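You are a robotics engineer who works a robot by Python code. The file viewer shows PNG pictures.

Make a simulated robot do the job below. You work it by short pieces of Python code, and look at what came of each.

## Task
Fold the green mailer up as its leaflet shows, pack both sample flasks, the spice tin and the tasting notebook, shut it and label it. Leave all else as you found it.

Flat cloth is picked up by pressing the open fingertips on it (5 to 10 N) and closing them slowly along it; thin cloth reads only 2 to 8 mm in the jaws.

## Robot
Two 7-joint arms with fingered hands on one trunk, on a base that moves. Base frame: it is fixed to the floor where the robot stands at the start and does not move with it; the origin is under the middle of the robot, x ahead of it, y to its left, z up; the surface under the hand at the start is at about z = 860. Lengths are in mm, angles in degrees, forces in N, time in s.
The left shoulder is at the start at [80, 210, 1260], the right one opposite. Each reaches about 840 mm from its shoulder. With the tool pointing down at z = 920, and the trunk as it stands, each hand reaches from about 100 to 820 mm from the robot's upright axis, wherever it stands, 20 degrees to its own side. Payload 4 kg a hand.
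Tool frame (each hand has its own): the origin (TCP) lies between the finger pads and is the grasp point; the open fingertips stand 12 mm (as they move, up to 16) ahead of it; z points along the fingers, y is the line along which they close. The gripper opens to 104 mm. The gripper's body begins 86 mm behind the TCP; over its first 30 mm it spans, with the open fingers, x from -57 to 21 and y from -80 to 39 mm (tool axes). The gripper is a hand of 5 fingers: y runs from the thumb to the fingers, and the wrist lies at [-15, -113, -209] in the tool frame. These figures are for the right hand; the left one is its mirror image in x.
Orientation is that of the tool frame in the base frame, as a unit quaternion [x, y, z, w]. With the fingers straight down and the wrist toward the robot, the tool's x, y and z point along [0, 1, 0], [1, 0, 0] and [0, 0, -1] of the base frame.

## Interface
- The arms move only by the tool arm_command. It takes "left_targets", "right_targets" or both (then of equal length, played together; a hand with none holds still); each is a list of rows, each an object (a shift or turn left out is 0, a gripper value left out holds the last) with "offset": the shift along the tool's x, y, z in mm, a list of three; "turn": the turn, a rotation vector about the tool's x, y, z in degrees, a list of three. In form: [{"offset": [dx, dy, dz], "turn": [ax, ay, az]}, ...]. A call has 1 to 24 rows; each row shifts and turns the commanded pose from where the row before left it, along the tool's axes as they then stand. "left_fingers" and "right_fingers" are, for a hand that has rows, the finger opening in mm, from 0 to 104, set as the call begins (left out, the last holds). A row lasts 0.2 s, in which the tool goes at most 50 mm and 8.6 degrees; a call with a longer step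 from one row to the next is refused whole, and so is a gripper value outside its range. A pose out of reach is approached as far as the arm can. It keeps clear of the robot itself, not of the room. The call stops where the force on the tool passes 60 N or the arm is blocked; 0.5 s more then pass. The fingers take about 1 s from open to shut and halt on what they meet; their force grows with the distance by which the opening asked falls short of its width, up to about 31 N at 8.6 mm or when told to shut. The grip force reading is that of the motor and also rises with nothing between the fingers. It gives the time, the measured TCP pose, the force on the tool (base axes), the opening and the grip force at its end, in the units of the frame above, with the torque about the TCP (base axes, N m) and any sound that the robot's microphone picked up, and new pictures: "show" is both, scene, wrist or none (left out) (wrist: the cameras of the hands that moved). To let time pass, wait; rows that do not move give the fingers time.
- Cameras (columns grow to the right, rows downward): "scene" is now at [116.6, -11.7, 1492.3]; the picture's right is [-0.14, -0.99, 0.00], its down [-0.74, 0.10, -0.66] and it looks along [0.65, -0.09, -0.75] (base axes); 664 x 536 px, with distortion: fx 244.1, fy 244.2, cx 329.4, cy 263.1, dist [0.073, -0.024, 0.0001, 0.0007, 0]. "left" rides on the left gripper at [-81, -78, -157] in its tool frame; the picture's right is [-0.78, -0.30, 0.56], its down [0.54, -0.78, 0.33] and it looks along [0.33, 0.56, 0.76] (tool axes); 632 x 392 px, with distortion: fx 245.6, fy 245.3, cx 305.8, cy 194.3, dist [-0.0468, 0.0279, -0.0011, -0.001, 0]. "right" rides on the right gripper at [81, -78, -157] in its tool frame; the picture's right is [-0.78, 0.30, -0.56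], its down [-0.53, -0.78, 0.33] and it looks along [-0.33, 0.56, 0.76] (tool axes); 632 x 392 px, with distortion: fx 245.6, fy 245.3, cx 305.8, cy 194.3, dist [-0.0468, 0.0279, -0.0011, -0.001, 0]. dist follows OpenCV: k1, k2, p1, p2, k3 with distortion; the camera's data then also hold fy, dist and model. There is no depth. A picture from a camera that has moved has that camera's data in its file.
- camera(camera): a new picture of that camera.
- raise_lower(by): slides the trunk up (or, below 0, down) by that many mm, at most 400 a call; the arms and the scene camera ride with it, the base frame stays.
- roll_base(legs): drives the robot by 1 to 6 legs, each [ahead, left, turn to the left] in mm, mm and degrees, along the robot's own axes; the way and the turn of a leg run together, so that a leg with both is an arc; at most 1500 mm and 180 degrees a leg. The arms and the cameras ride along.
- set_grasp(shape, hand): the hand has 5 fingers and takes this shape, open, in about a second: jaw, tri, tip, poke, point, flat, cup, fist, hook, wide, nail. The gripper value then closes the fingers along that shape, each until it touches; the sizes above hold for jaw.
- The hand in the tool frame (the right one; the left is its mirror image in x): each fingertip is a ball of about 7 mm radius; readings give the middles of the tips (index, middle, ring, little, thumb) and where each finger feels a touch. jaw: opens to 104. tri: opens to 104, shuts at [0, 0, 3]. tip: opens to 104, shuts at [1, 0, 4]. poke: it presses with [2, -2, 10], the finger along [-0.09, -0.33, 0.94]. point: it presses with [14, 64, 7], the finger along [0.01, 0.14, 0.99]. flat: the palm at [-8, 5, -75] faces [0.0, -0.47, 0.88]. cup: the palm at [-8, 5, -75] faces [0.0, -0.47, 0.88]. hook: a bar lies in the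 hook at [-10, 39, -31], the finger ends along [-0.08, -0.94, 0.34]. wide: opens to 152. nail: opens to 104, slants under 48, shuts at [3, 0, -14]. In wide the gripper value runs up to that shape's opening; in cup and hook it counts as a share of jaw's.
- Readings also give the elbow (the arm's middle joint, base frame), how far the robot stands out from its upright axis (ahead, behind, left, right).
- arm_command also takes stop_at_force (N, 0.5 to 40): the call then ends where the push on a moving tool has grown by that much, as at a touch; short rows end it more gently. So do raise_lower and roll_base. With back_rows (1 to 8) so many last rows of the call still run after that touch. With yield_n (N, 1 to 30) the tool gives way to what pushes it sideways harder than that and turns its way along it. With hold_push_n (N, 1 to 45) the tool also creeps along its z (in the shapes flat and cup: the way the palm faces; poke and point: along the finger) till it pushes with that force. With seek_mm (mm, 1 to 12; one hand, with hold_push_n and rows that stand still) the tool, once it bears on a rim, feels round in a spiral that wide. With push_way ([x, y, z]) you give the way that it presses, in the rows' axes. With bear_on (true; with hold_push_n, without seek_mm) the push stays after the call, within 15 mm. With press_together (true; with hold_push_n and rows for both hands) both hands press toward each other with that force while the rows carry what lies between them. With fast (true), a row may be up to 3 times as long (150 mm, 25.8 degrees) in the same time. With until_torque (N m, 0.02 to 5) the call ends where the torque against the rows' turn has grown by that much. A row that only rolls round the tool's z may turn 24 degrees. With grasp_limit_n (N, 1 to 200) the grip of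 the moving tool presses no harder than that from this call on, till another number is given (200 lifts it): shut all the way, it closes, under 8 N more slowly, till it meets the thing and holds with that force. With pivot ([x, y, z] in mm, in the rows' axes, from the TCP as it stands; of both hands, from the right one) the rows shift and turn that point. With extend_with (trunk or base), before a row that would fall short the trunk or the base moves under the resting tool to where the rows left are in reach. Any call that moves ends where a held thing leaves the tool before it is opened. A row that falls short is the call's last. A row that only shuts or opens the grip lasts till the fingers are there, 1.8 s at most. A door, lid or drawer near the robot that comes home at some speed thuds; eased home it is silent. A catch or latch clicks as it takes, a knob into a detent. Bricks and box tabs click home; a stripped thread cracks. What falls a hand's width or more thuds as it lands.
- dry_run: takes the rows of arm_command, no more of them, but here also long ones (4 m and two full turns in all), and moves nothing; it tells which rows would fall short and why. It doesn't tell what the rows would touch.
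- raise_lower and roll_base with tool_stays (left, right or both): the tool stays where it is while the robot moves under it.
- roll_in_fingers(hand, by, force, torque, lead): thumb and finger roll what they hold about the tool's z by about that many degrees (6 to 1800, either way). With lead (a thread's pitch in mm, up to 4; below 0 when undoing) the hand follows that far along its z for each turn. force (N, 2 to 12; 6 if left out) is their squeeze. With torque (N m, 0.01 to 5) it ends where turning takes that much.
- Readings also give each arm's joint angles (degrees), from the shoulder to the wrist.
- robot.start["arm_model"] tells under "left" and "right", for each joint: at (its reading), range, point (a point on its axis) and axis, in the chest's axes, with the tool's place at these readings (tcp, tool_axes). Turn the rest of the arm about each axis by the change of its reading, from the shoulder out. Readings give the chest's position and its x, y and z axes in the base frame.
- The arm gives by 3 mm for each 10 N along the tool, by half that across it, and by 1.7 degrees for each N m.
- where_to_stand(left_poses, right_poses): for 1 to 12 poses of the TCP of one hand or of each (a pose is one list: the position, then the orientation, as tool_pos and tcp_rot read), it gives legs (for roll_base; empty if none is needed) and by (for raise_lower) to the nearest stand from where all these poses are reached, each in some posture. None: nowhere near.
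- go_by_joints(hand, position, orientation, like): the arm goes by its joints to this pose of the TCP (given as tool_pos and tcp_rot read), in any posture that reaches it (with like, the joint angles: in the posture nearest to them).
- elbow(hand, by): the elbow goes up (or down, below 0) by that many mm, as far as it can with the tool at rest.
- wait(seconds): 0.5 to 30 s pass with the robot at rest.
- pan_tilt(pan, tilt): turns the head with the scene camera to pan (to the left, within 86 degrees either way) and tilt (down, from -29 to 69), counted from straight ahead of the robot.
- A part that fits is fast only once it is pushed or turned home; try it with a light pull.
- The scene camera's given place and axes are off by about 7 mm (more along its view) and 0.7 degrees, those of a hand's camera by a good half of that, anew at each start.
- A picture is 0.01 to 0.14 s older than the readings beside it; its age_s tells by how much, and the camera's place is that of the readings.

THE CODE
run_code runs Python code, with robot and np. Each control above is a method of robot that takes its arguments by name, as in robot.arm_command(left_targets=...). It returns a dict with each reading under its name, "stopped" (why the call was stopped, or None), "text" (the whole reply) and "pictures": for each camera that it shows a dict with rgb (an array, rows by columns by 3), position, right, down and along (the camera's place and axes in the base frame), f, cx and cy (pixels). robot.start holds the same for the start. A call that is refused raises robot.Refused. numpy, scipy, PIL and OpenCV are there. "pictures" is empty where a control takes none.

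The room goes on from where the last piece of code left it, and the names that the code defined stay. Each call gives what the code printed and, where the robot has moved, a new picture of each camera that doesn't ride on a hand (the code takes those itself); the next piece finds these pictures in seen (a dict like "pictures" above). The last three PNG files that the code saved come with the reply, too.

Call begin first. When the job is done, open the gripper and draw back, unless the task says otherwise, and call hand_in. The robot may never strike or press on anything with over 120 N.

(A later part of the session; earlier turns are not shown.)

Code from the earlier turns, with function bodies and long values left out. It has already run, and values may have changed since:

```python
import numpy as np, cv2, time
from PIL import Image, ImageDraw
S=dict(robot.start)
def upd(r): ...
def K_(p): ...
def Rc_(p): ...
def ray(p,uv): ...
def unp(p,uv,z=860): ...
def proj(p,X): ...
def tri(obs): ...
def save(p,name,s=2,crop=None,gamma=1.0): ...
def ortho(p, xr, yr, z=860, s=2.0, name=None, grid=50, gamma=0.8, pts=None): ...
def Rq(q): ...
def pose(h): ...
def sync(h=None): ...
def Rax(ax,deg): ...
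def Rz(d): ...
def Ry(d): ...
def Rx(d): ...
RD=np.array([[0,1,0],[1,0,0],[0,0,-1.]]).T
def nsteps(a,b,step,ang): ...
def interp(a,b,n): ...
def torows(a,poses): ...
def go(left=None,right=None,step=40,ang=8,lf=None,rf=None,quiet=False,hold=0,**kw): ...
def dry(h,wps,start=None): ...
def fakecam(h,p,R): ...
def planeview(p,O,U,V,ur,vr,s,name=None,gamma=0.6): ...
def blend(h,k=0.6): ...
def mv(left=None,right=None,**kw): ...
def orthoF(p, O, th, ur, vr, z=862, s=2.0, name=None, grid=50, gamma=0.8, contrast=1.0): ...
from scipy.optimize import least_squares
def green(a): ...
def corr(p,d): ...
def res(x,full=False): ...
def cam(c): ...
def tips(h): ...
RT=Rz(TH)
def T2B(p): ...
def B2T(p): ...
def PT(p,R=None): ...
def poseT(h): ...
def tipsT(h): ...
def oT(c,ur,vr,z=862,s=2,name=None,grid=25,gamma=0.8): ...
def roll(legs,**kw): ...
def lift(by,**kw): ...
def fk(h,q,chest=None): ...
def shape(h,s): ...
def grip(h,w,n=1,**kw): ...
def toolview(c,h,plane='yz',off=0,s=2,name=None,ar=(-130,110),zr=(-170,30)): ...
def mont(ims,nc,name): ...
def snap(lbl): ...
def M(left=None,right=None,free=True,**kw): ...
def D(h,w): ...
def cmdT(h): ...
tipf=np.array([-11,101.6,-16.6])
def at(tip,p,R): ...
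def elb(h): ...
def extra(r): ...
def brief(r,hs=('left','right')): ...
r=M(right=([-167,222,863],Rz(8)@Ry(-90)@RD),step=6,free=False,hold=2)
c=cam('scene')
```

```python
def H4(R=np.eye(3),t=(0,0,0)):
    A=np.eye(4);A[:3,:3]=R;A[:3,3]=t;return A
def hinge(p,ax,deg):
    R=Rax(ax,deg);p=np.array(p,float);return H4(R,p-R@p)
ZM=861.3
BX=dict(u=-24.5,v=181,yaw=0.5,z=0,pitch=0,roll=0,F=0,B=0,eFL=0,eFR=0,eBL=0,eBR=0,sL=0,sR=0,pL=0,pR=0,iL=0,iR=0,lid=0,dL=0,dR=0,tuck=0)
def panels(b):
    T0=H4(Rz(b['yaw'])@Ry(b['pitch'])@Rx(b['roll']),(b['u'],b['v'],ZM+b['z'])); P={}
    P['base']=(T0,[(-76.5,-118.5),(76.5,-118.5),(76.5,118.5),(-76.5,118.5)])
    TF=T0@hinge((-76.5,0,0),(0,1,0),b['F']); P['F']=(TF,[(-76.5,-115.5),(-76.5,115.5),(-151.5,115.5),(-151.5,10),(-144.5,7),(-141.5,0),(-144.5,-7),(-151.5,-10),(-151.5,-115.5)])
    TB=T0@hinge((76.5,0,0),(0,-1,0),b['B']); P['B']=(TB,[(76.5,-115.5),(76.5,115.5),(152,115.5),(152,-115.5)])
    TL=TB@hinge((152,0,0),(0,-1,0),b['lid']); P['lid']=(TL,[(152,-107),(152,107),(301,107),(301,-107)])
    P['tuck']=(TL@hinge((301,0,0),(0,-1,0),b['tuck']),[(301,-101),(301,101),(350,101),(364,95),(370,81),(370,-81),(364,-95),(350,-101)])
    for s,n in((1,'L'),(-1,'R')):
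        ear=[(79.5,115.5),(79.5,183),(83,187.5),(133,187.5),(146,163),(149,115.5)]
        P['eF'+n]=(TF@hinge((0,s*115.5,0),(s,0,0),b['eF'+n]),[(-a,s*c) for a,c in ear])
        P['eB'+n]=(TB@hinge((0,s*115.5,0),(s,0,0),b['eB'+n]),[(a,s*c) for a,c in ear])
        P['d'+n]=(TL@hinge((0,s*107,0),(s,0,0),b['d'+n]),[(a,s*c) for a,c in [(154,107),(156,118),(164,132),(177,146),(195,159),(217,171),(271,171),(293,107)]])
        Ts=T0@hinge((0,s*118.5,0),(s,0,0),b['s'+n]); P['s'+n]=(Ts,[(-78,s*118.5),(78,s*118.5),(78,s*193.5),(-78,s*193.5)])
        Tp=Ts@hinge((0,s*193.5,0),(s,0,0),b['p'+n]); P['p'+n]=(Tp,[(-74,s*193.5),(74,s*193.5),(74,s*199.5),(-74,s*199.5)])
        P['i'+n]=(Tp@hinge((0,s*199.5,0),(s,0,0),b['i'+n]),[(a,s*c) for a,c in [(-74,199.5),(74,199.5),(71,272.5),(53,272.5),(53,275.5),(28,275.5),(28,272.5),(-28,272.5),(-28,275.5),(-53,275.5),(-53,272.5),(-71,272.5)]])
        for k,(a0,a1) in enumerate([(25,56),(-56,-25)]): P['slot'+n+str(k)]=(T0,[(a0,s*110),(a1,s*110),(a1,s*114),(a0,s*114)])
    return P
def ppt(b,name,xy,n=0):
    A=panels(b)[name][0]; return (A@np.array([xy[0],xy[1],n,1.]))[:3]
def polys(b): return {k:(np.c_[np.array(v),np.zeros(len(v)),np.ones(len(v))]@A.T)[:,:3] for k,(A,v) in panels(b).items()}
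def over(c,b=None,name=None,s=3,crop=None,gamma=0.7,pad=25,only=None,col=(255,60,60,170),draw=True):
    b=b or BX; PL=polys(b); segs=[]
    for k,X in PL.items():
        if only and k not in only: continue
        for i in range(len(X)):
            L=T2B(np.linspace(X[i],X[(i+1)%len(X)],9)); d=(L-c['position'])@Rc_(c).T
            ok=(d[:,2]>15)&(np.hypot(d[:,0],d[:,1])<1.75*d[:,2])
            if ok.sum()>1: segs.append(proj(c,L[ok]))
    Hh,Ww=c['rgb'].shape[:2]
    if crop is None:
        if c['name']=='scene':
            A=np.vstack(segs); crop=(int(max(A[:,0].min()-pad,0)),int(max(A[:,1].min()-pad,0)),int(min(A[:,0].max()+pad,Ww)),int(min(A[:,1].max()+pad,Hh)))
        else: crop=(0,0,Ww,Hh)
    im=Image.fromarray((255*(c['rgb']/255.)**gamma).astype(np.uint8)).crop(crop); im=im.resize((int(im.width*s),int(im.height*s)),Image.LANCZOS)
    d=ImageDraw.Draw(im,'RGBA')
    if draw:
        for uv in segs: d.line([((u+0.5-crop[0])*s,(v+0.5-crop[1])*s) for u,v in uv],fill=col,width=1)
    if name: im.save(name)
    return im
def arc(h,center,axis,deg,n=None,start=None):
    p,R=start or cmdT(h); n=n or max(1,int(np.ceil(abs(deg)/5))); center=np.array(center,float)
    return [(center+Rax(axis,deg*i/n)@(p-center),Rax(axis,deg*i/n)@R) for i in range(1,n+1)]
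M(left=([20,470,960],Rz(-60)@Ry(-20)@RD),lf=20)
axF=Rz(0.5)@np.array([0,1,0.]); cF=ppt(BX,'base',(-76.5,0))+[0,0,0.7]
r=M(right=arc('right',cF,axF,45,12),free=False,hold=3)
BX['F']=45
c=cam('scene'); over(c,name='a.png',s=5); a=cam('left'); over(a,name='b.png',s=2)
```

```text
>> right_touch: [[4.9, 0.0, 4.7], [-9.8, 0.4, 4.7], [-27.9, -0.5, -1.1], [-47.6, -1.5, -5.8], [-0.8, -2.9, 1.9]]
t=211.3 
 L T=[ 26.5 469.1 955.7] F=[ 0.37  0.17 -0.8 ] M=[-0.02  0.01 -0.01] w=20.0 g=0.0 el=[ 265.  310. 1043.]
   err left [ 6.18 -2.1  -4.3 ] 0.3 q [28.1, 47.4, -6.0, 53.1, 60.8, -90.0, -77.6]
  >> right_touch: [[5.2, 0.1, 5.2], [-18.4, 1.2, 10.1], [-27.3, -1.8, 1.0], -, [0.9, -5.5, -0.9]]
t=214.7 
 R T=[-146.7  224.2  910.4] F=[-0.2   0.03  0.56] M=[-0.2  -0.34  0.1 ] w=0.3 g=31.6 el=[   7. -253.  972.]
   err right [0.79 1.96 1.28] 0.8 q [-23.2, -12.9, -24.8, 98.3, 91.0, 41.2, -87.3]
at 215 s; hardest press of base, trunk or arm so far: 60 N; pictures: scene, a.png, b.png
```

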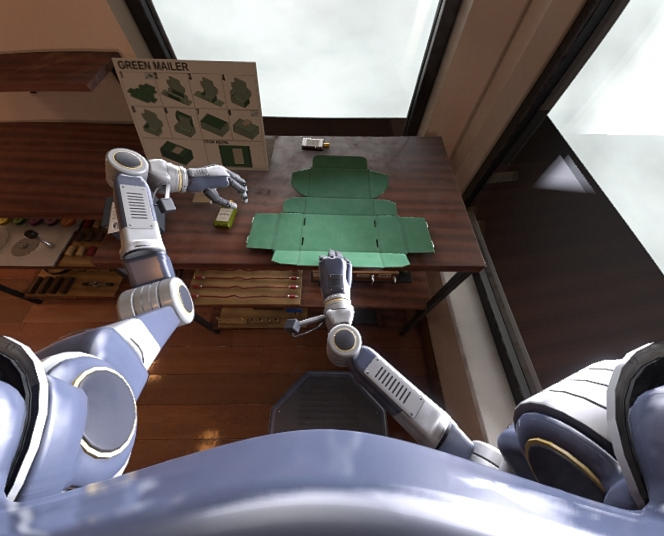

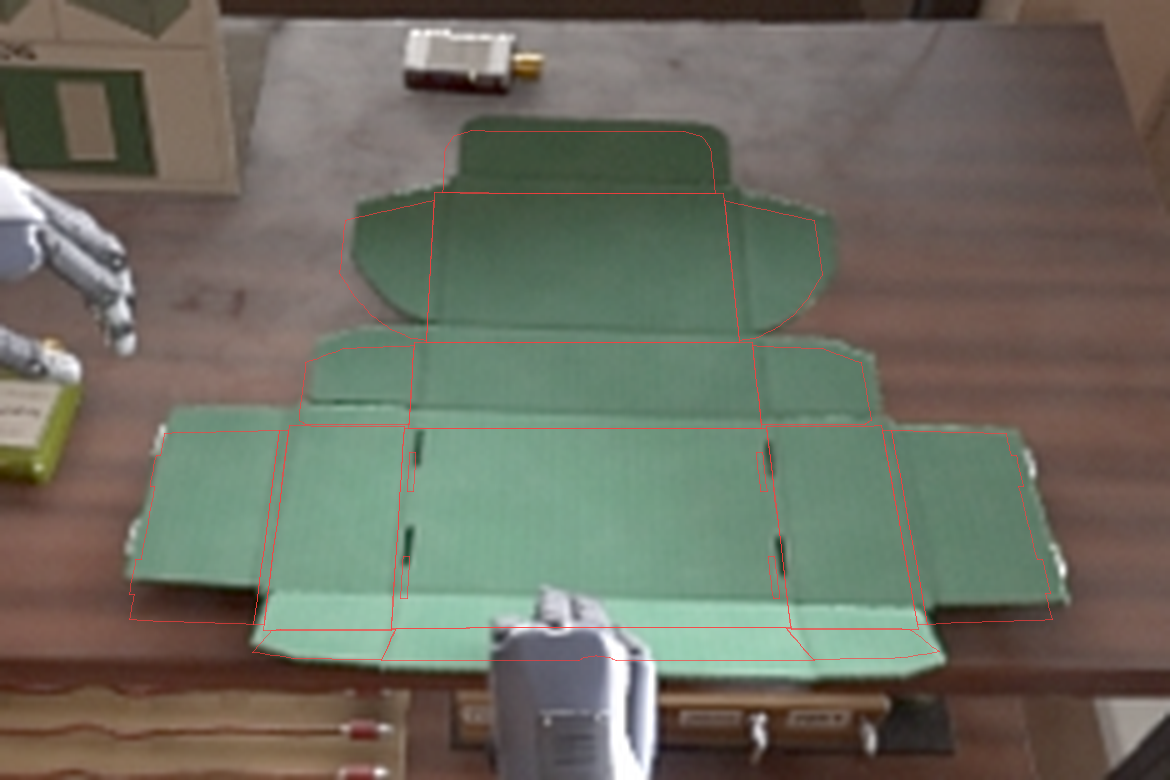

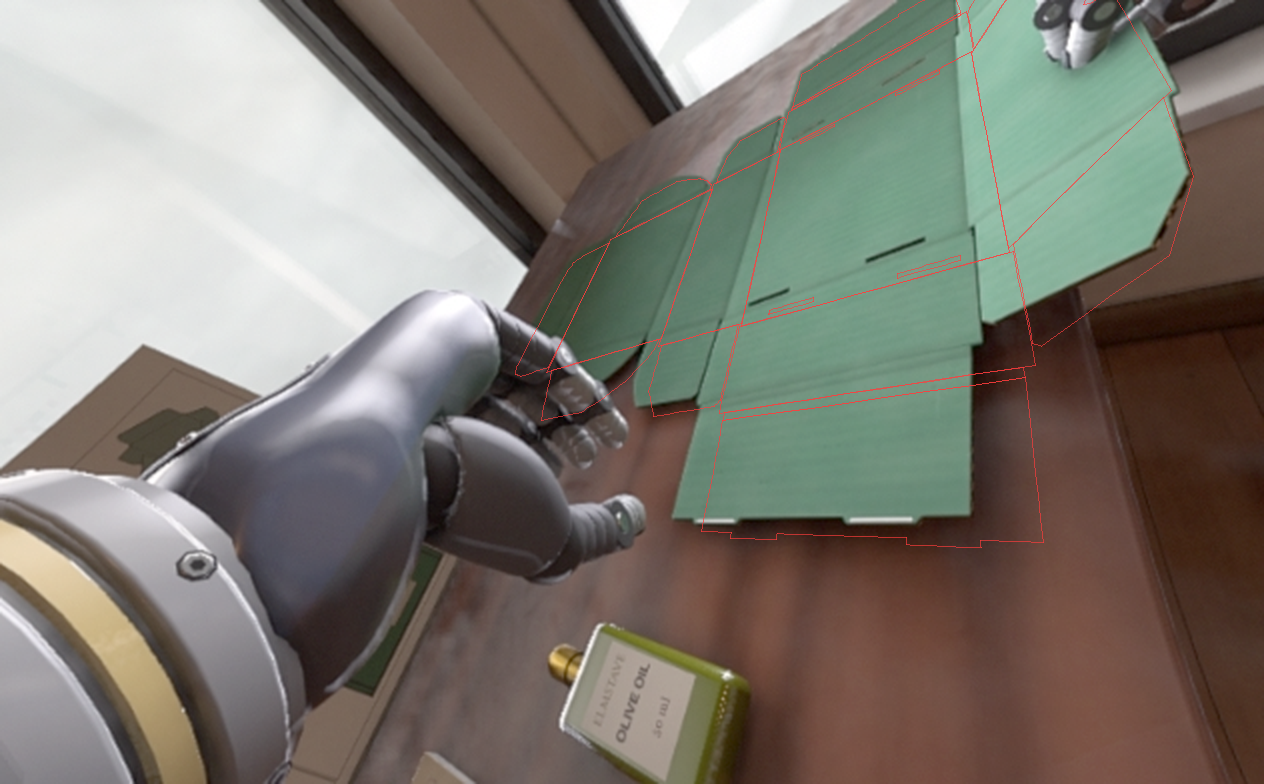

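```python
r=M(right=arc('right',cF,axF,-45,12),free=False,quiet=True)
grip('right',40)
M(right=([-215,200,863],Ry(-90)@RD))
M(right=([-240,60,880],Rz(15)@Ry(-40)@RD))
shape('right','flat')
BX['F']=0
c=cam('scene'); over(c,name='a.png',s=5); a=cam('left'); over(a,name='b.png',s=2)
```

```text
>> right_touch: [[4.7, 0.3, 2.8], [-13.4, 0.3, 4.3], [-28.2, 0.8, -0.2], [-45.1, -0.5, -6.7], [0.4, -2.9, 2.4]]
t=221.4 
 R T=[-214.   201.1  866.5] F=[ 0.33 -0.14  0.9 ] M=[0.01 0.   0.02] w=40.2 g=0.0 el=[  79. -229.  958.]
   err right [1.14 0.86 3.5 ] 0.0 q [-41.4, 0.6, -26.7, 42.2, 49.8, 103.7, -40.1]
t=223.4 
 R T=[-240.9   60.8  878.5] F=[-0.29  0.45  0.5 ] M=[0.03 0.01 0.02] w=40.2 g=0.0 el=[-102. -366. 1081.]
   err right [-0.73  0.98 -1.5 ] 0.6 q [-40.0, -49.7, 9.6, 112.8, 57.8, 19.5, -44.0]
at 224 s; hardest press of base, trunk or arm so far: 60 N; pictures: scene, a.png, b.png
```

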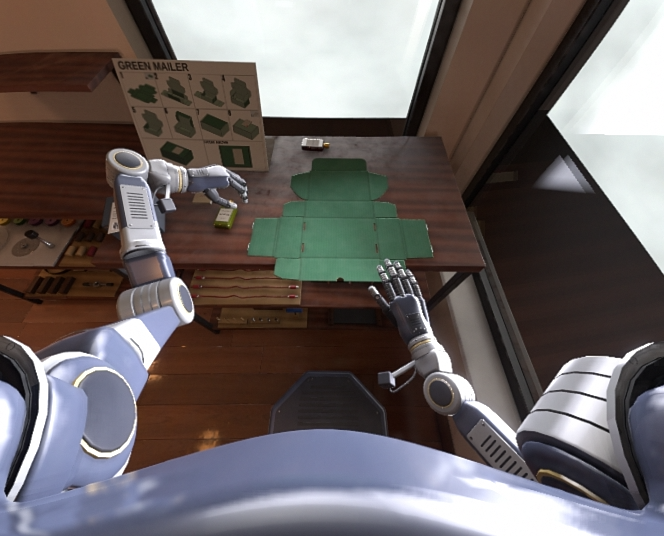

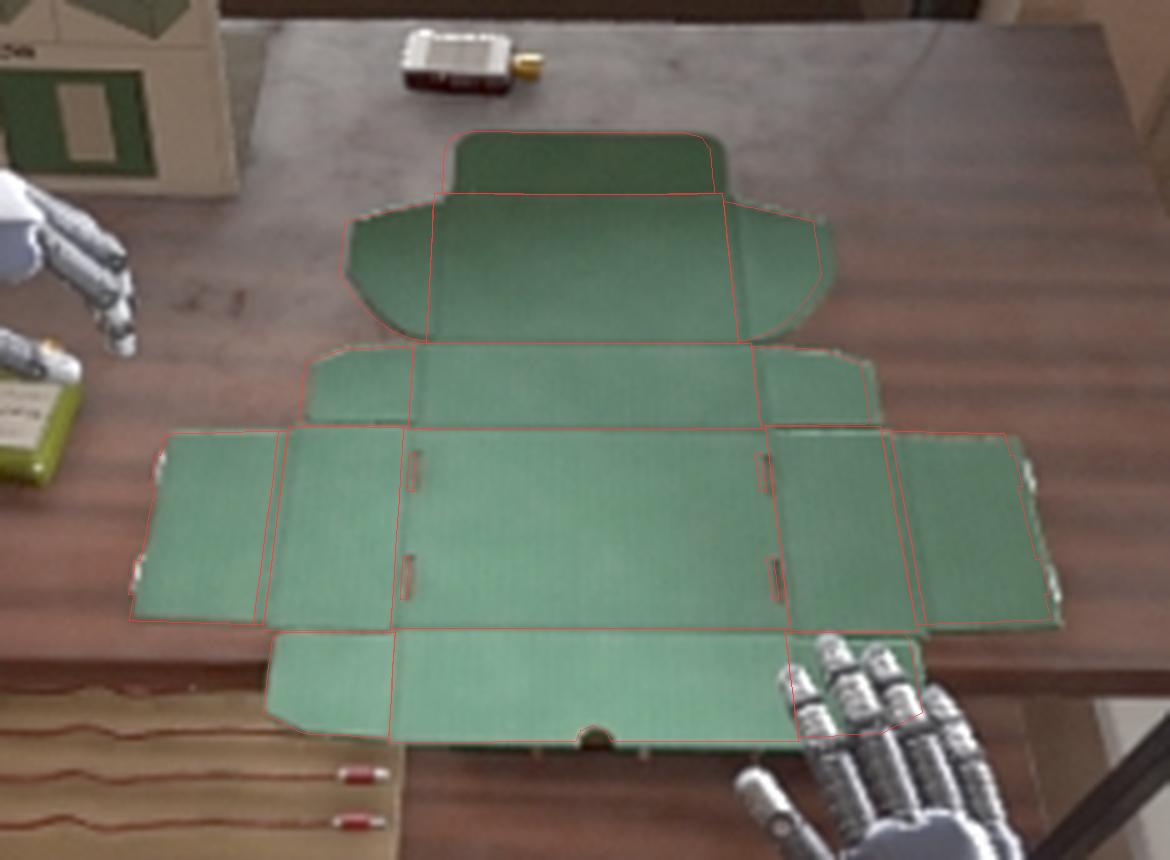

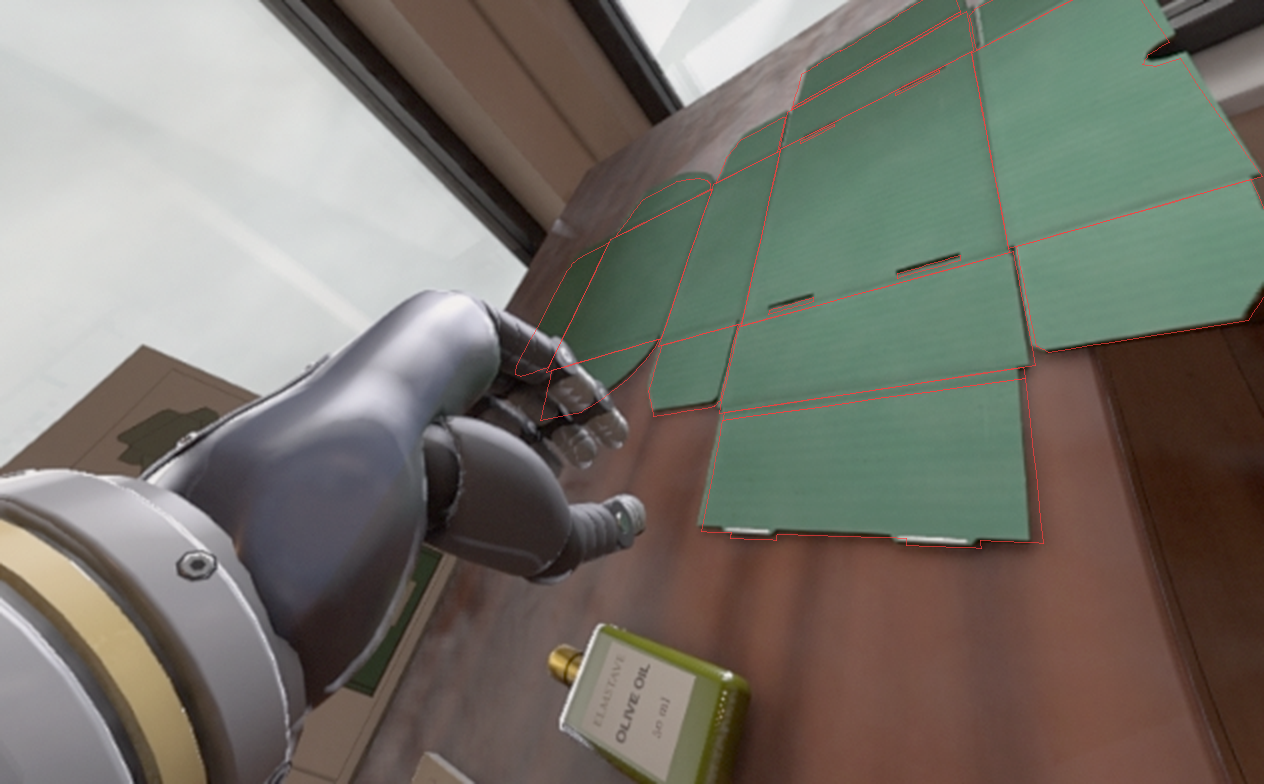

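```python
BX.update(u=-25.5,v=177.5,yaw=-0.6)
r=roll([[-60,0,0]])
Rl=Rz(-60)@RD
M(left=[([0,400,960],Rl),([0,215,930],Rl),([0,215,885],Rl)],lf=30)
r=M(left=([0,215,868],Rl),step=2,stop_at_force=3)
def hold(h,f=10):
    r=upd(robot.arm_command(**{h+'_targets':[{}]*5},hold_push_n=f,bear_on=True)); extra(r); sync(h); brief(r,[h]); return r
hold('left',10)
Rp=Rz(15)@Ry(-34)@RD
wp=[at(tipf,[-205,120,900],Rp),at(tipf,[-205,140,845],Rp)]
D('right',wp)
M(right=wp); print(tipsT('right'))
```

```text
base T [-643.16  209.77    0.  ] -0.20000000000000107 None [669.0, 270.0, 482.0, 433.0]
t=228.4 
 L T=[ -0.3 214.9 883.8] F=[-0.01 -0.51 -0.1 ] M=[0.01 0.   0.  ] w=27.7 g=0.1 el=[ 308.  199. 1068.]
   err left [-0.35 -0.03 -1.2 ] 0.2 q [-4.3, 53.8, -17.9, 38.6, 42.0, -65.4, -50.3]
t=230.5 STOP:stopped in row 8 (left hand): the force on the tool changed by as much as was asked; the commanded pose now li 
 L T=[  0.7 214.6 875.5] F=[-0.48  0.93  0.6 ] M=[-0.03 -0.01  0.  ] w=28.2 g=0.0 el=[ 312.  199. 1068.]
   err left [0. 0. 0.] 0.0 q [-4.6, 53.8, -17.7, 37.3, 42.2, -64.3, -51.1]
  >> left_still pressing with: 10 | left_touch: [[-9.4, 22.1, 12.1], -, -, -, [-4.1, -26.7, 11.8]]
t=232.0 
 L T=[  1.  215.2 874.7] F=[-0.45  0.3   8.59] M=[0.   0.03 0.04] w=32.1 g=6.6 el=[ 308.  195. 1069.]
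right ['every row is in reach']
  >> left_still pressing with: 10 | left_touch: [[-9.9, 23.1, 11.3], [7.3, 20.9, 12.1], -, -, [-4.2, -22.9, 11.3]]
t=233.0 STOP:stopped in row 3 (left hand): the held thing left the tool; the commanded pose is now the measured one 
 R T=[-291.1   85.8  852.9] F=[ 0.57 -1.42  0.5 ] M=[-0.02 -0.02 -0.01] w=0.0 g=0.1 el=[-108. -312. 1050.]
   err right [0. 0. 0.] 0.0 q [-28.9, -41.8, 3.3, 108.8, 59.7, 12.3, -53.6]
[[-234.99  112.45  930.96]
 [-217.86   94.7   929.14]
 [-222.39   69.95  930.68]
 [-240.8    42.13  926.61]
 [-284.18  128.28  924.88]]
at 233 s; hardest press of base, trunk or arm so far: 60 N; pictures: scene
```

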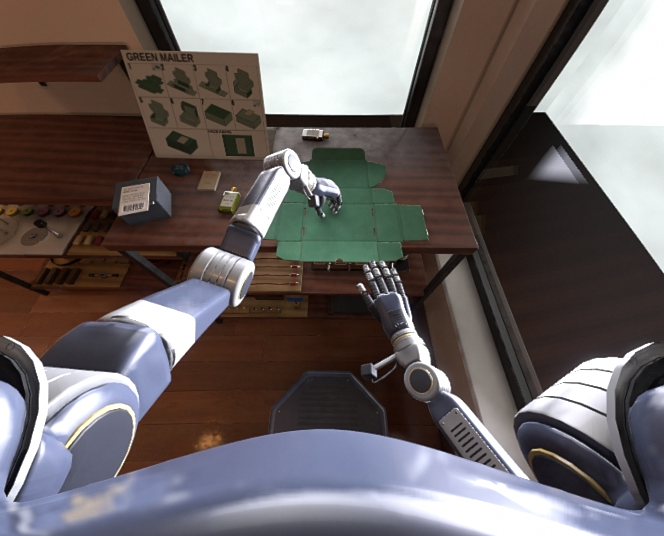

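```python
M(right=wp); print(tipsT('right'))
def wallpt(name,ang,xy,n):
    b=dict(BX); b[name]=ang; return ppt(b,name,xy,n)
M(right=at(tipf,[-158,142,845],Rp),step=10)
def pushF(a0,a1,v=-35,r=56,da=4,**kw):
    n=max(1,int(np.ceil(abs(a1-a0)/da)))
    return M(right=[at(tipf,wallpt('F',a,(-76.5-r,v),-8),Rp) for a in np.linspace(a0,a1,n+1)[1:]],free=False,**kw)
for a0,a1 in((-4,20),(20,45),(45,70),(70,90)):
    r=pushF(a0,a1,hold=4); print('   L',np.array(S['left_wrist_force'])@RT)
    if r['stopped']: break
BX['F']=90
c=cam('scene'); over(c,name='a.png',s=5); a=cam('left'); over(a,name='b.png',s=2)
```

```text
>> left_still pressing with: 10 | left_touch: [[-9.9, 22.9, 12.8], -, -, -, [-4.0, -27.5, 12.8]]
t=234.8 
 R T=[-276.9  134.3  773.1] F=[-0.29 -0.06 -0.1 ] M=[-0.01 -0.02 -0.03] w=0.0 g=0.1 el=[ -72. -285. 1011.]
   err right [ 3.82  2.46 -1.32] 0.1 q [-25.4, -29.4, -4.9, 90.8, 57.5, 17.4, -53.8]
[[-217.16  162.57  847.76]
 [-200.02  144.89  845.37]
 [-204.32  120.15  847.53]
 [-222.73   92.16  844.85]
 [-266.69  178.03  843.93]]
  >> left_still pressing with: 10 | left_touch: [[-10.0, 22.7, 12.0], -, -, -, [-3.4, -26.7, 12.2]]
t=236.3 
 R T=[-234.1  132.4  774.9] F=[-0.37  0.34 -0.3 ] M=[-0.02 -0.01  0.02] w=0.0 g=0.1 el=[ -49. -262.  989.]
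   err right [-0.95 -0.66  0.48] 0.1 q [-21.8, -23.0, -2.6, 88.3, 58.2, 10.5, -55.7]
  >> left_still pressing with: 10 | left_touch: [-, -, -, -, [-2.7, -25.0, 12.6]] | right_touch: [-, [-12.4, 101.8, -39.9], -, -, -]
t=238.8 
 R T=[-234.1  135.3  802.9] F=[-0.15 -0.5  -3.89] M=[ 0.05  0.23 -0.03] w=95.9 g=0.0 el=[ -63. -224.  998.]
   err right [-1.07  0.44  0.54] 0.5 q [-3.8, -25.4, -12.4, 94.7, 61.0, 2.0, -65.8]
   L [-2.51  1.46 11.  ]
  >> left_still pressing with: 10 | left_touch: [-, -, -, -, [-3.2, -25.9, 11.7]] | right_touch: [-, [-13.8, 110.4, -28.5], -, -, -]
t=241.5 
 R T=[-222.9  135.9  824.1] F=[-3.27 -2.08 -4.47] M=[-0.01  0.2  -0.03] w=95.9 g=0.0 el=[ -71. -176. 1001.]
   err right [ 0.12  0.91 -0.57] 0.4 q [15.7, -27.2, -22.6, 98.7, 57.0, -7.6, -69.6]
   L [ 3.69 -0.12 12.6 ]
  >> left_still pressing with: 10 | left_touch: [-, -, -, -, [-5.3, -27.8, 12.5]] | right_touch: [-, [-15.4, 112.8, -18.1], -, -, -]
t=244.2 
 R T=[-205.7  135.2  840.7] F=[-5.01 -1.79 -3.52] M=[ 0.1  -0.03 -0.14] w=95.9 g=0.1 el=[ -60. -151.  998.]
   err right [-1.31  0.61  0.09] 0.4 q [26.5, -26.6, -29.1, 100.3, 49.1, -12.9, -65.3]
   L [ 4.04 -0.36 10.9 ]
  >> left_still pressing with: 10 | left_touch: [-, -, -, -, [-3.8, -27.5, 11.4]] | right_touch: [-, [-15.2, 115.6, -21.7], -, -, -]
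t=246.5 
 R T=[-185.   134.8  848.1] F=[-3.93 -0.99 -3.19] M=[ 0.06  0.01 -0.05] w=95.9 g=0.1 el=[ -43. -146.  998.]
   err right [0.57 0.04 1.38] 0.3 q [33.8, -24.3, -34.6, 99.3, 43.6, -15.7, -60.9]
   L [ 4.61 -0.16  7.  ]
at 247 s; hardest press of base, trunk or arm so far: 60 N; pictures: scene, a.png, b.png
```

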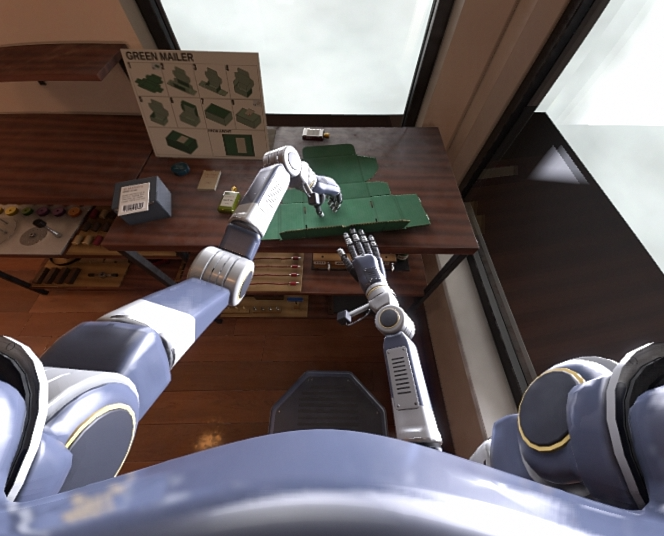

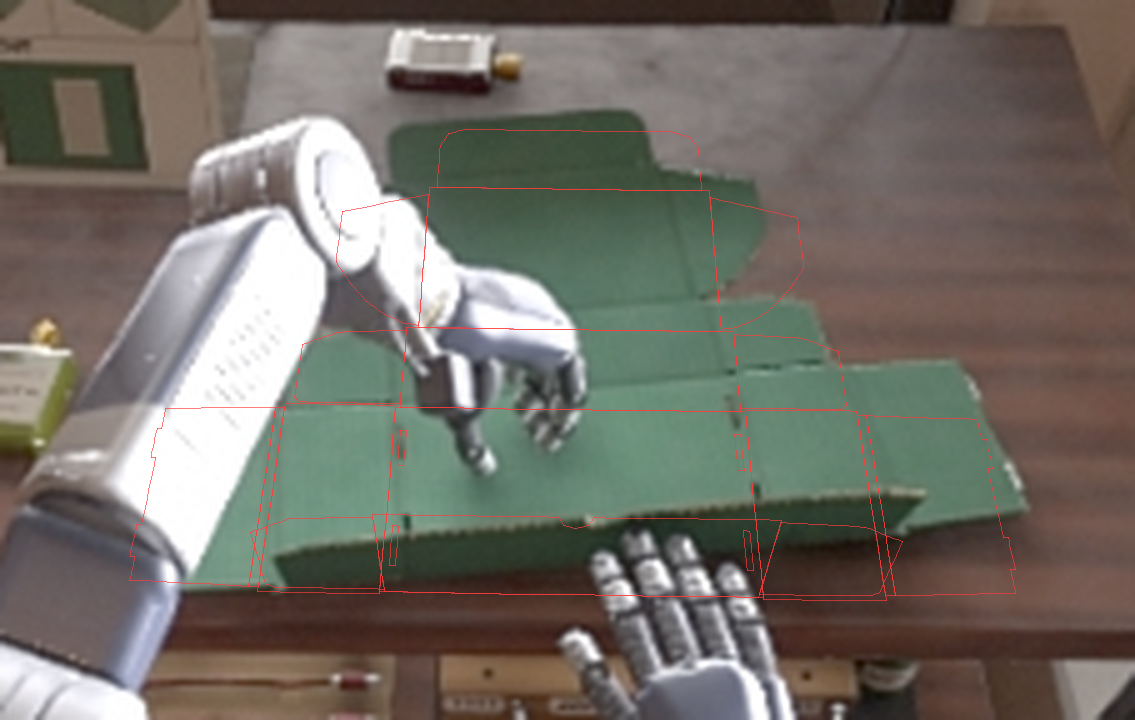

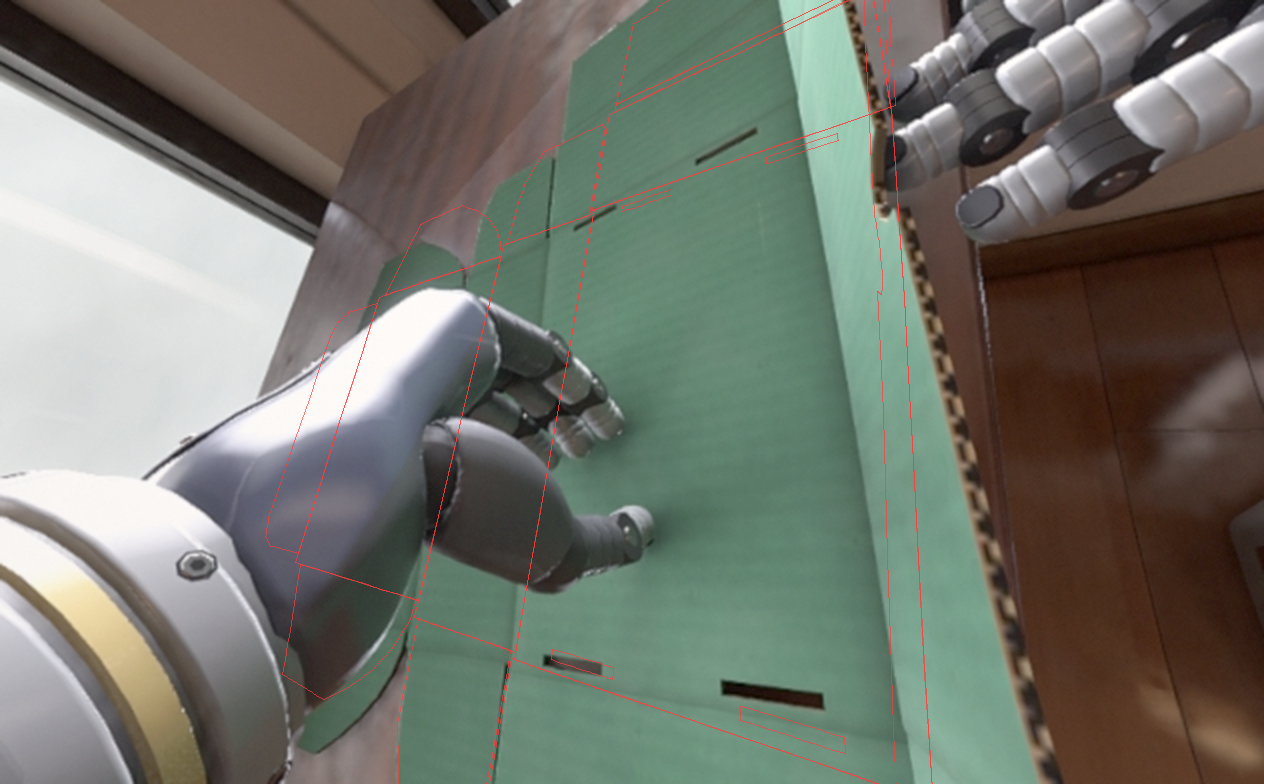

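```python
def elbow(h,by):
    r=upd(robot.elbow(hand=h,by=by)); extra(r); print('elbow',h,np.round(elb(h)),S[h+'_joint angles']); return r
elbow('right',40)
M(right=at(tipf,[-190,130,900],Rp),step=10)
c=cam('scene'); over(c,name='a.png',s=5); a=cam('left'); over(a,name='b.png',s=2)
print(tipsT('left'))
```

```text
>> left_still pressing with: 10 | left_touch: [-, -, -, -, [-5.0, -26.9, 12.3]] | right_touch: [-, [-15.4, 114.0, -20.2], -, -, -] | right hand out of reach, approached as far as the arm can: row 1
elbow right [ -42. -142.  996.] [34.0, -24.3, -34.7, 99.3, 43.5, -15.8, -60.8]
  >> left_still pressing with: 10 | left_touch: [[-11.6, 23.0, 11.8], -, -, -, [-3.7, -27.0, 11.6]]
t=249.9 
 R T=[-266.4  123.1  829.9] F=[ 0.58 -0.4  -0.8 ] M=[ 0.01 -0.01  0.01] w=95.9 g=0.0 el=[ -98. -234. 1020.]
   err right [-0.79  2.05  0.48] 0.2 q [-6.0, -33.3, -9.7, 103.6, 69.5, 0.9, -74.8]
[[  5.54 194.22 871.86]
 [ 21.44 202.88 871.26]
 [ 36.89 209.54 875.96]
 [ 50.19 216.1  887.07]
 [-10.41 236.76 871.75]]
at 250 s; hardest press of base, trunk or arm so far: 60 N; pictures: scene, a.png, b.png
```

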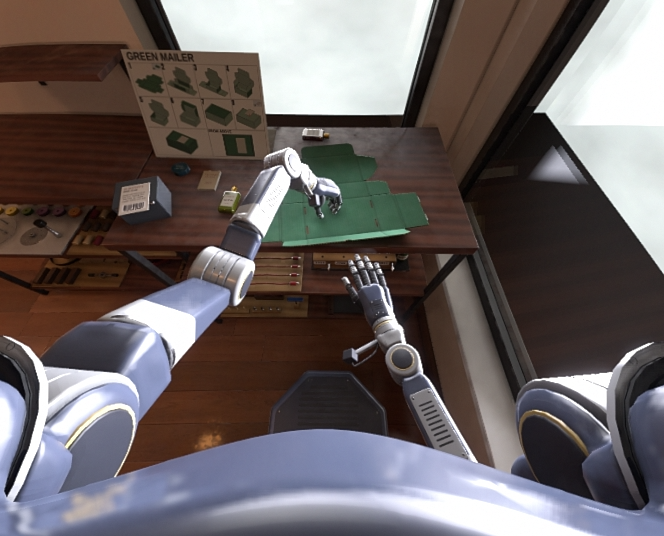

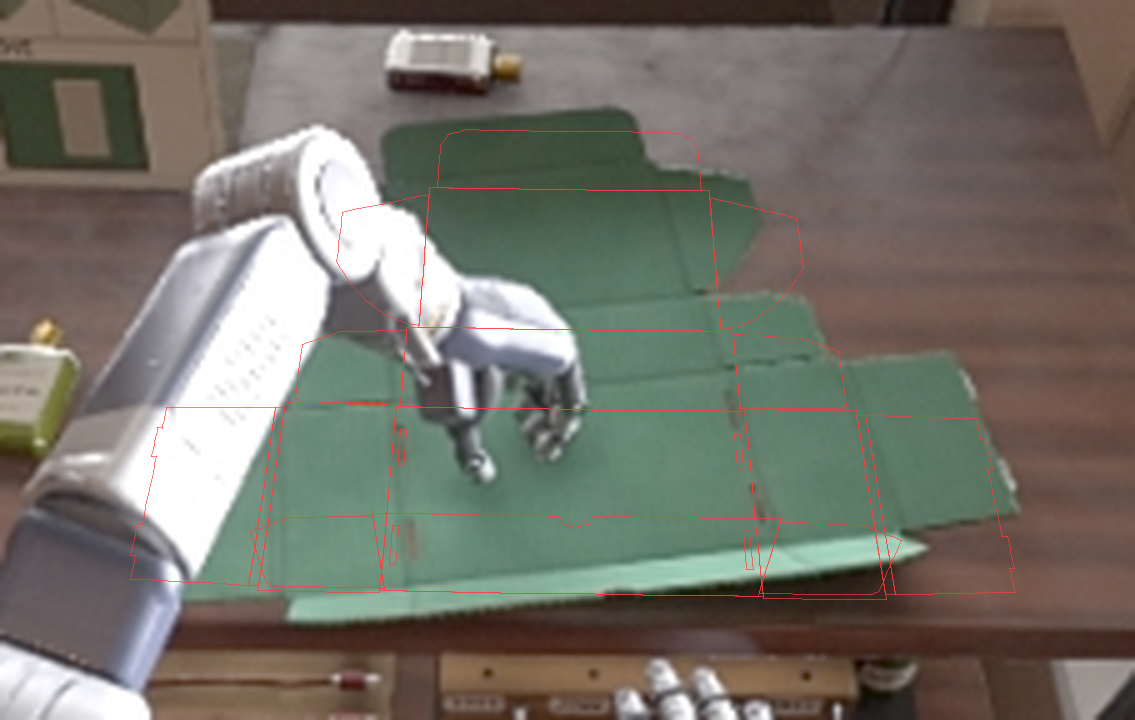

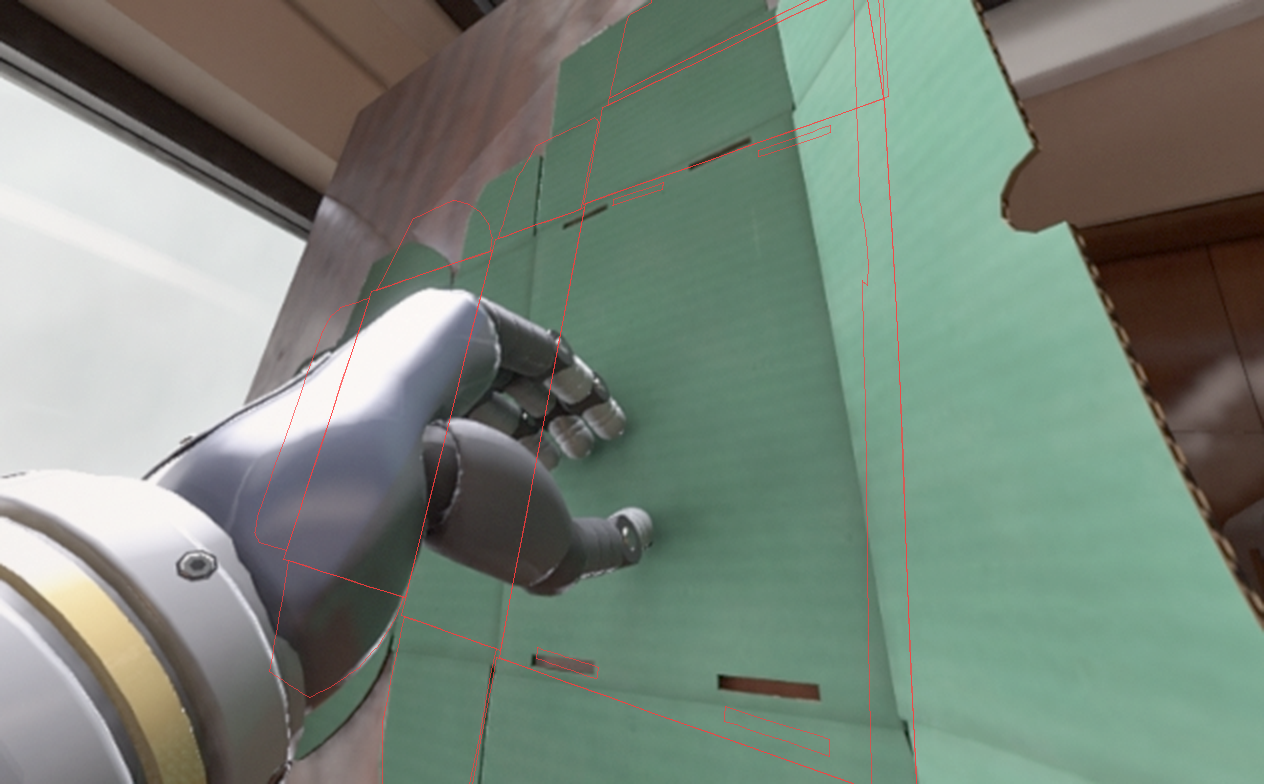

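```python
from scipy.ndimage import map_coordinates
from matplotlib.path import Path as MPath
```

```text
Traceback (most recent call last):
  File "code37", line 3, in <module>
    from matplotlib.path import Path as MPath
ModuleNotFoundError: No module named 'matplotlib'
at 250 s; hardest press of base, trunk or arm so far: 60 N; pictures: none, as the robot has not moved
```

```python
from scipy.ndimage import map_coordinates
def inpoly(P,poly):
    x,y=P[:,0],P[:,1]; ins=np.zeros(len(P),bool); n=len(poly)
    for i in range(n):
        x1,y1=poly[i];x2,y2=poly[(i+1)%n]
        if y1!=y2: ins^=((y1>y)!=(y2>y))&(x<(x2-x1)*(y-y1)/(y2-y1)+x1)
    return ins
def samples(b,ds=7):
    out=[]
    for k,(A,v) in panels(b).items():
        v=np.array(v,float)
        if k.startswith('slot'): v=np.array([[v[0,0],(v[0,1]+v[2,1])/2],[v[1,0],(v[0,1]+v[2,1])/2]]); continue
        for i in range(len(v)):
            a,c=v[i],v[(i+1)%len(v)];L=np.linalg.norm(c-a)
            if L<8: continue
            n=max(1,int(L/ds))
            for t in (np.arange(n)+0.5)/n: out.append((k,a+(c-a)*t,(c-a)/L))
    return out
def world(b,names,xy):
    P=panels(b); X=np.zeros((len(xy),3))
    for k in set(names):
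        m=names==k; X[m]=(np.c_[xy[m],np.zeros(m.sum()),np.ones(m.sum())]@P[k][0].T)[:,:3]
    return X
def visible(b,c,names,X):
    o=B2T(c['position']); vis=np.ones(len(X),bool)
    for k,(A,v) in panels(b).items():
        if k.startswith('slot'): continue
        Ai=np.linalg.inv(A); ol=(Ai@np.r_[o,1])[:3]; Xl=(np.c_[X,np.ones(len(X))]@Ai.T)[:,:3]
        den=ol[2]-Xl[:,2]; t=ol[2]/np.where(abs(den)<1e-9,1e-9,den); hit=ol+(Xl-ol)*t[:,None]
        d=np.linalg.norm(Xl-ol,axis=1)
        vis&=~((t>0)&((1-t)*d>3)&inpoly(hit[:,:2],v)&(names!=k))
    return vis
def gmask(c):
    a=c['rgb'].astype(np.float32); g=(a[...,1]-np.maximum(a[...,0],0.97*a[...,2]))/(a[...,1]+8)
    return np.clip((g-0.02)/0.10,0,1)
def fit(cams,keys,b=None,rng=(10,6,4,2.5),verbose=True,only=None):
    b=dict(b or BX); sm=samples(b)
    if only: sm=[s for s in sm if s[0] in only]
    names=np.array([s[0] for s in sm]);xy=np.array([s[1] for s in sm]);tg=np.array([s[2] for s in sm])
    IM=[(cv2.GaussianBlur(gmask(c),(0,0),0.6),cv2.GaussianBlur(np.log(c['rgb'][...,1].astype(np.float32)+6),(0,0),0.6)) for c in cams]
    for R_ in rng:
        X=world(b,names,xy);X2=world(b,names,xy+tg); obs=[]
        for c,(gm,lg) in zip(cams,IM):
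            d=(T2B(X)-c['position'])@Rc_(c).T
            ok=(d[:,2]>20)&(np.hypot(d[:,0],d[:,1])<1.7*d[:,2])&visible(b,c,names,X)
            idx=np.where(ok)[0]
            if len(idx)==0: continue
            uv=proj(c,T2B(X[idx]));t=proj(c,T2B(X2[idx]))-uv;t/=np.linalg.norm(t,axis=1)[:,None]+1e-9;n=np.c_[-t[:,1],t[:,0]]
            rr=R_*(1 if c['name']=='scene' else 2); ss=np.arange(-rr-1,rr+1.01,0.5)
            Q=uv[:,None,:]+ss[None,:,None]*n[:,None,:]
            def sampl(I): return sum(map_coordinates(I,[Q[...,1]+w*t[:,None,1],Q[...,0]+w*t[:,None,0]],order=1,mode='nearest') for w in(-1,0,1))/3
            g=sampl(gm);l=sampl(lg)
            e=abs(g[:,4:]-g[:,:-4])+2.5*np.minimum(abs(l[:,4:]-l[:,:-4]),0.4)*np.minimum(g[:,4:],g[:,:-4])
            e2=e*np.exp(-0.5*(ss[2:-2]/rr)**2); j=e2.argmax(1); sc=e[np.arange(len(j)),j]
            Hh,Ww=gm.shape; good=(sc>0.3)&(uv[:,0]>3)&(uv[:,0]<Ww-4)&(uv[:,1]>3)&(uv[:,1]<Hh-4)&(j>0)&(j<e.shape[1]-1)
            jj=np.clip(j,1,e.shape[1]-2);ar=np.arange(len(j)); w3=np.stack([e[ar,jj-1],e[ar,jj],e[ar,jj+1]],1)
            off=ss[2:-2][jj]+0.5*np.clip(0.5*(w3[:,0]-w3[:,2])/np.minimum(w3[:,0]-2*w3[:,1]+w3[:,2],-1e-6),-1,1)
            obs.append((c,idx[good],(uv+off[:,None]*n)[good],n[good],1.0 if c['name']=='scene' else 0.6))
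        x0=np.array([b[k] for k in keys],float)
        def f(x):
            bb=dict(b);bb.update(zip(keys,x));Xw=T2B(world(bb,names,xy))
            return np.concatenate([w*((proj(c,Xw[i])-q)*n).sum(1) for c,i,q,n,w in obs if len(i)]+[(x-x0)*0.03])
        s=least_squares(f,x0,loss='cauchy',f_scale=max(0.5,R_/5),max_nfev=25)
        b.update({k:round(float(v),1) for k,v in zip(keys,s.x)})
    if verbose: print('fit',{k:b[k] for k in keys},'med',round(float(np.median(abs(s.fun))),2),'n',len(s.fun))
    return b
BX.update(u=-12,v=173,yaw=8,F=40)
BX=fit([c,a],['u','v','yaw','F'])
over(c,name='a.png',s=5);over(a,name='b.png',s=2)
```

```text
fit {'u': -6.1, 'v': 171.8, 'yaw': 7.8, 'F': 43.9} med 0.27 n 830
at 250 s; hardest press of base, trunk or arm so far: 60 N; pictures: a.png, b.png
```

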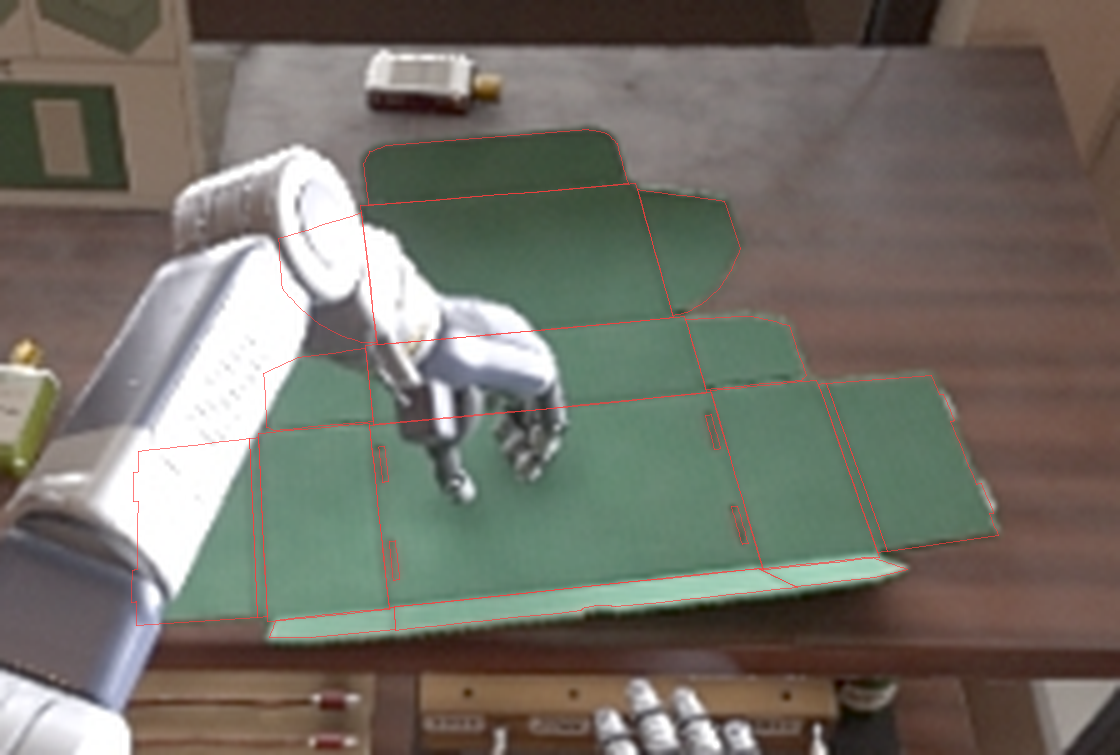

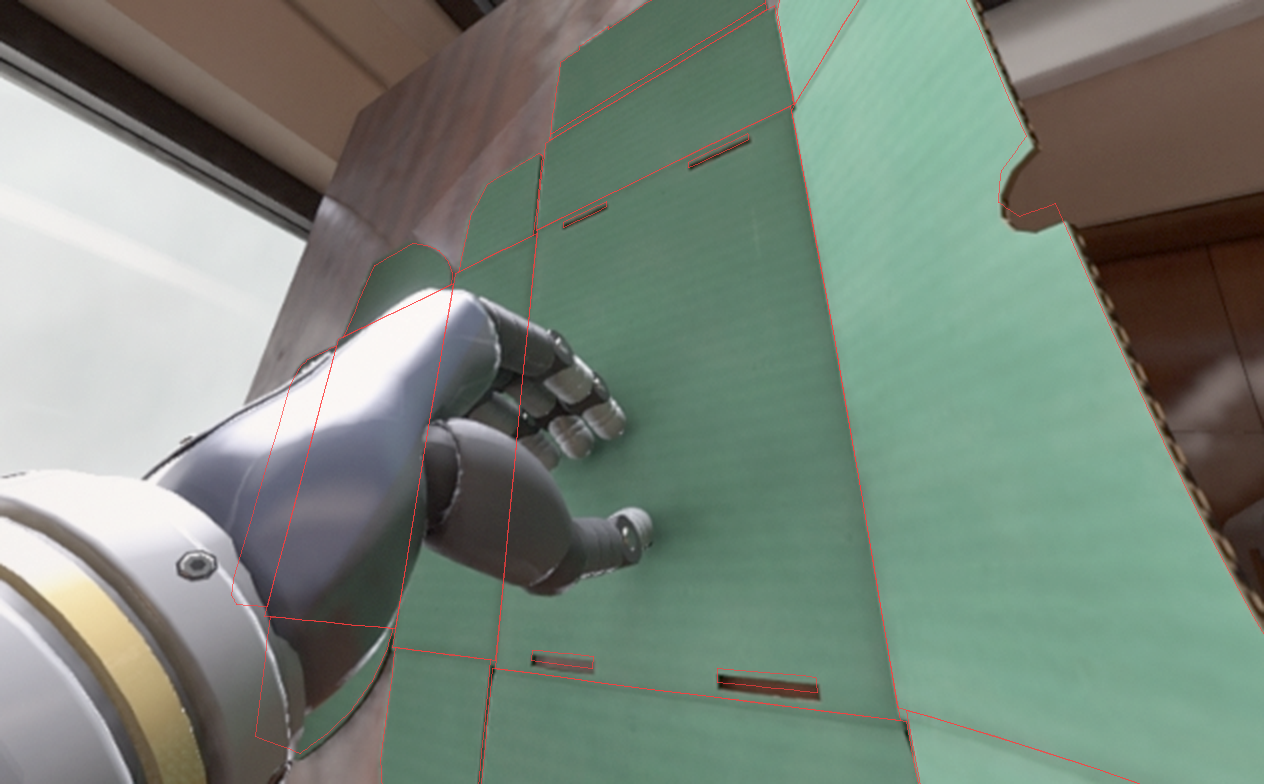

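```python
def BP(p,b=None):
    b=b or BX; return Rz(b['yaw'])@np.array([p[0],p[1],0.])+np.array([b['u'],b['v'],860+p[2]])
def BRm(R,b=None): return Rz((b or BX)['yaw'])@R
def T2X(p,b=None):
    b=b or BX; return (np.array(p)-np.array([b['u'],b['v'],860]))@Rz(b['yaw'])
p,R=cmdT('left')
M(left=(p+[0,0,50],None),right=at(tipf,[-230,110,960],Rz(20)@Ry(-10)@RD))
grip('left',104)
r=roll([[55,0,0]],tool_stays='left')
Rl=BRm(Rz(-88)@RD)
D('left',[(BP([-8,0,50]),Rl),(BP([-8,0,12]),Rl)])
print(cmdT('left')[0],tipsT('right'),elb('right'))
```

```text
t=252.3 
 L T=[ -0.2 216.4 918.7] F=[-0.31 -1.07 -0.8 ] M=[0.   0.03 0.04] w=30.3 g=0.1 el=[ 315.  199. 1074.] 
 R T=[-323.4   87.3  924.7] F=[ 0.41 -0.53 -0.5 ] M=[0.01 0.01 0.03] w=95.9 g=0.1 el=[-102. -144. 1032.]
   err left [-1.   1.4 -6. ] 0.4 q [-3.9, 55.2, -18.0, 43.6, 40.8, -70.6, -46.5]
   err right [ 1.71 -0.11 -1.31] 0.3 q [22.2, -36.5, -21.6, 137.1, 10.0, -60.5, -31.5]
base T [-585.78  209.72    0.  ] -0.20000000000000107 None [663.0, 270.0, 276.0, 294.0]
left ['every row is in reach']
[ -4.36 215.17 919.  ] [[-190.74  129.85  968.06]
 [-172.64  111.99  963.94]
 [-172.51   89.14  967.07]
 [-189.08   59.53  975.13]
 [-239.31  141.56  982.62]] [-103.72 -142.05 1027.5 ]
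at 261 s; hardest press of base, trunk or arm so far: 60 N; pictures: scene
```

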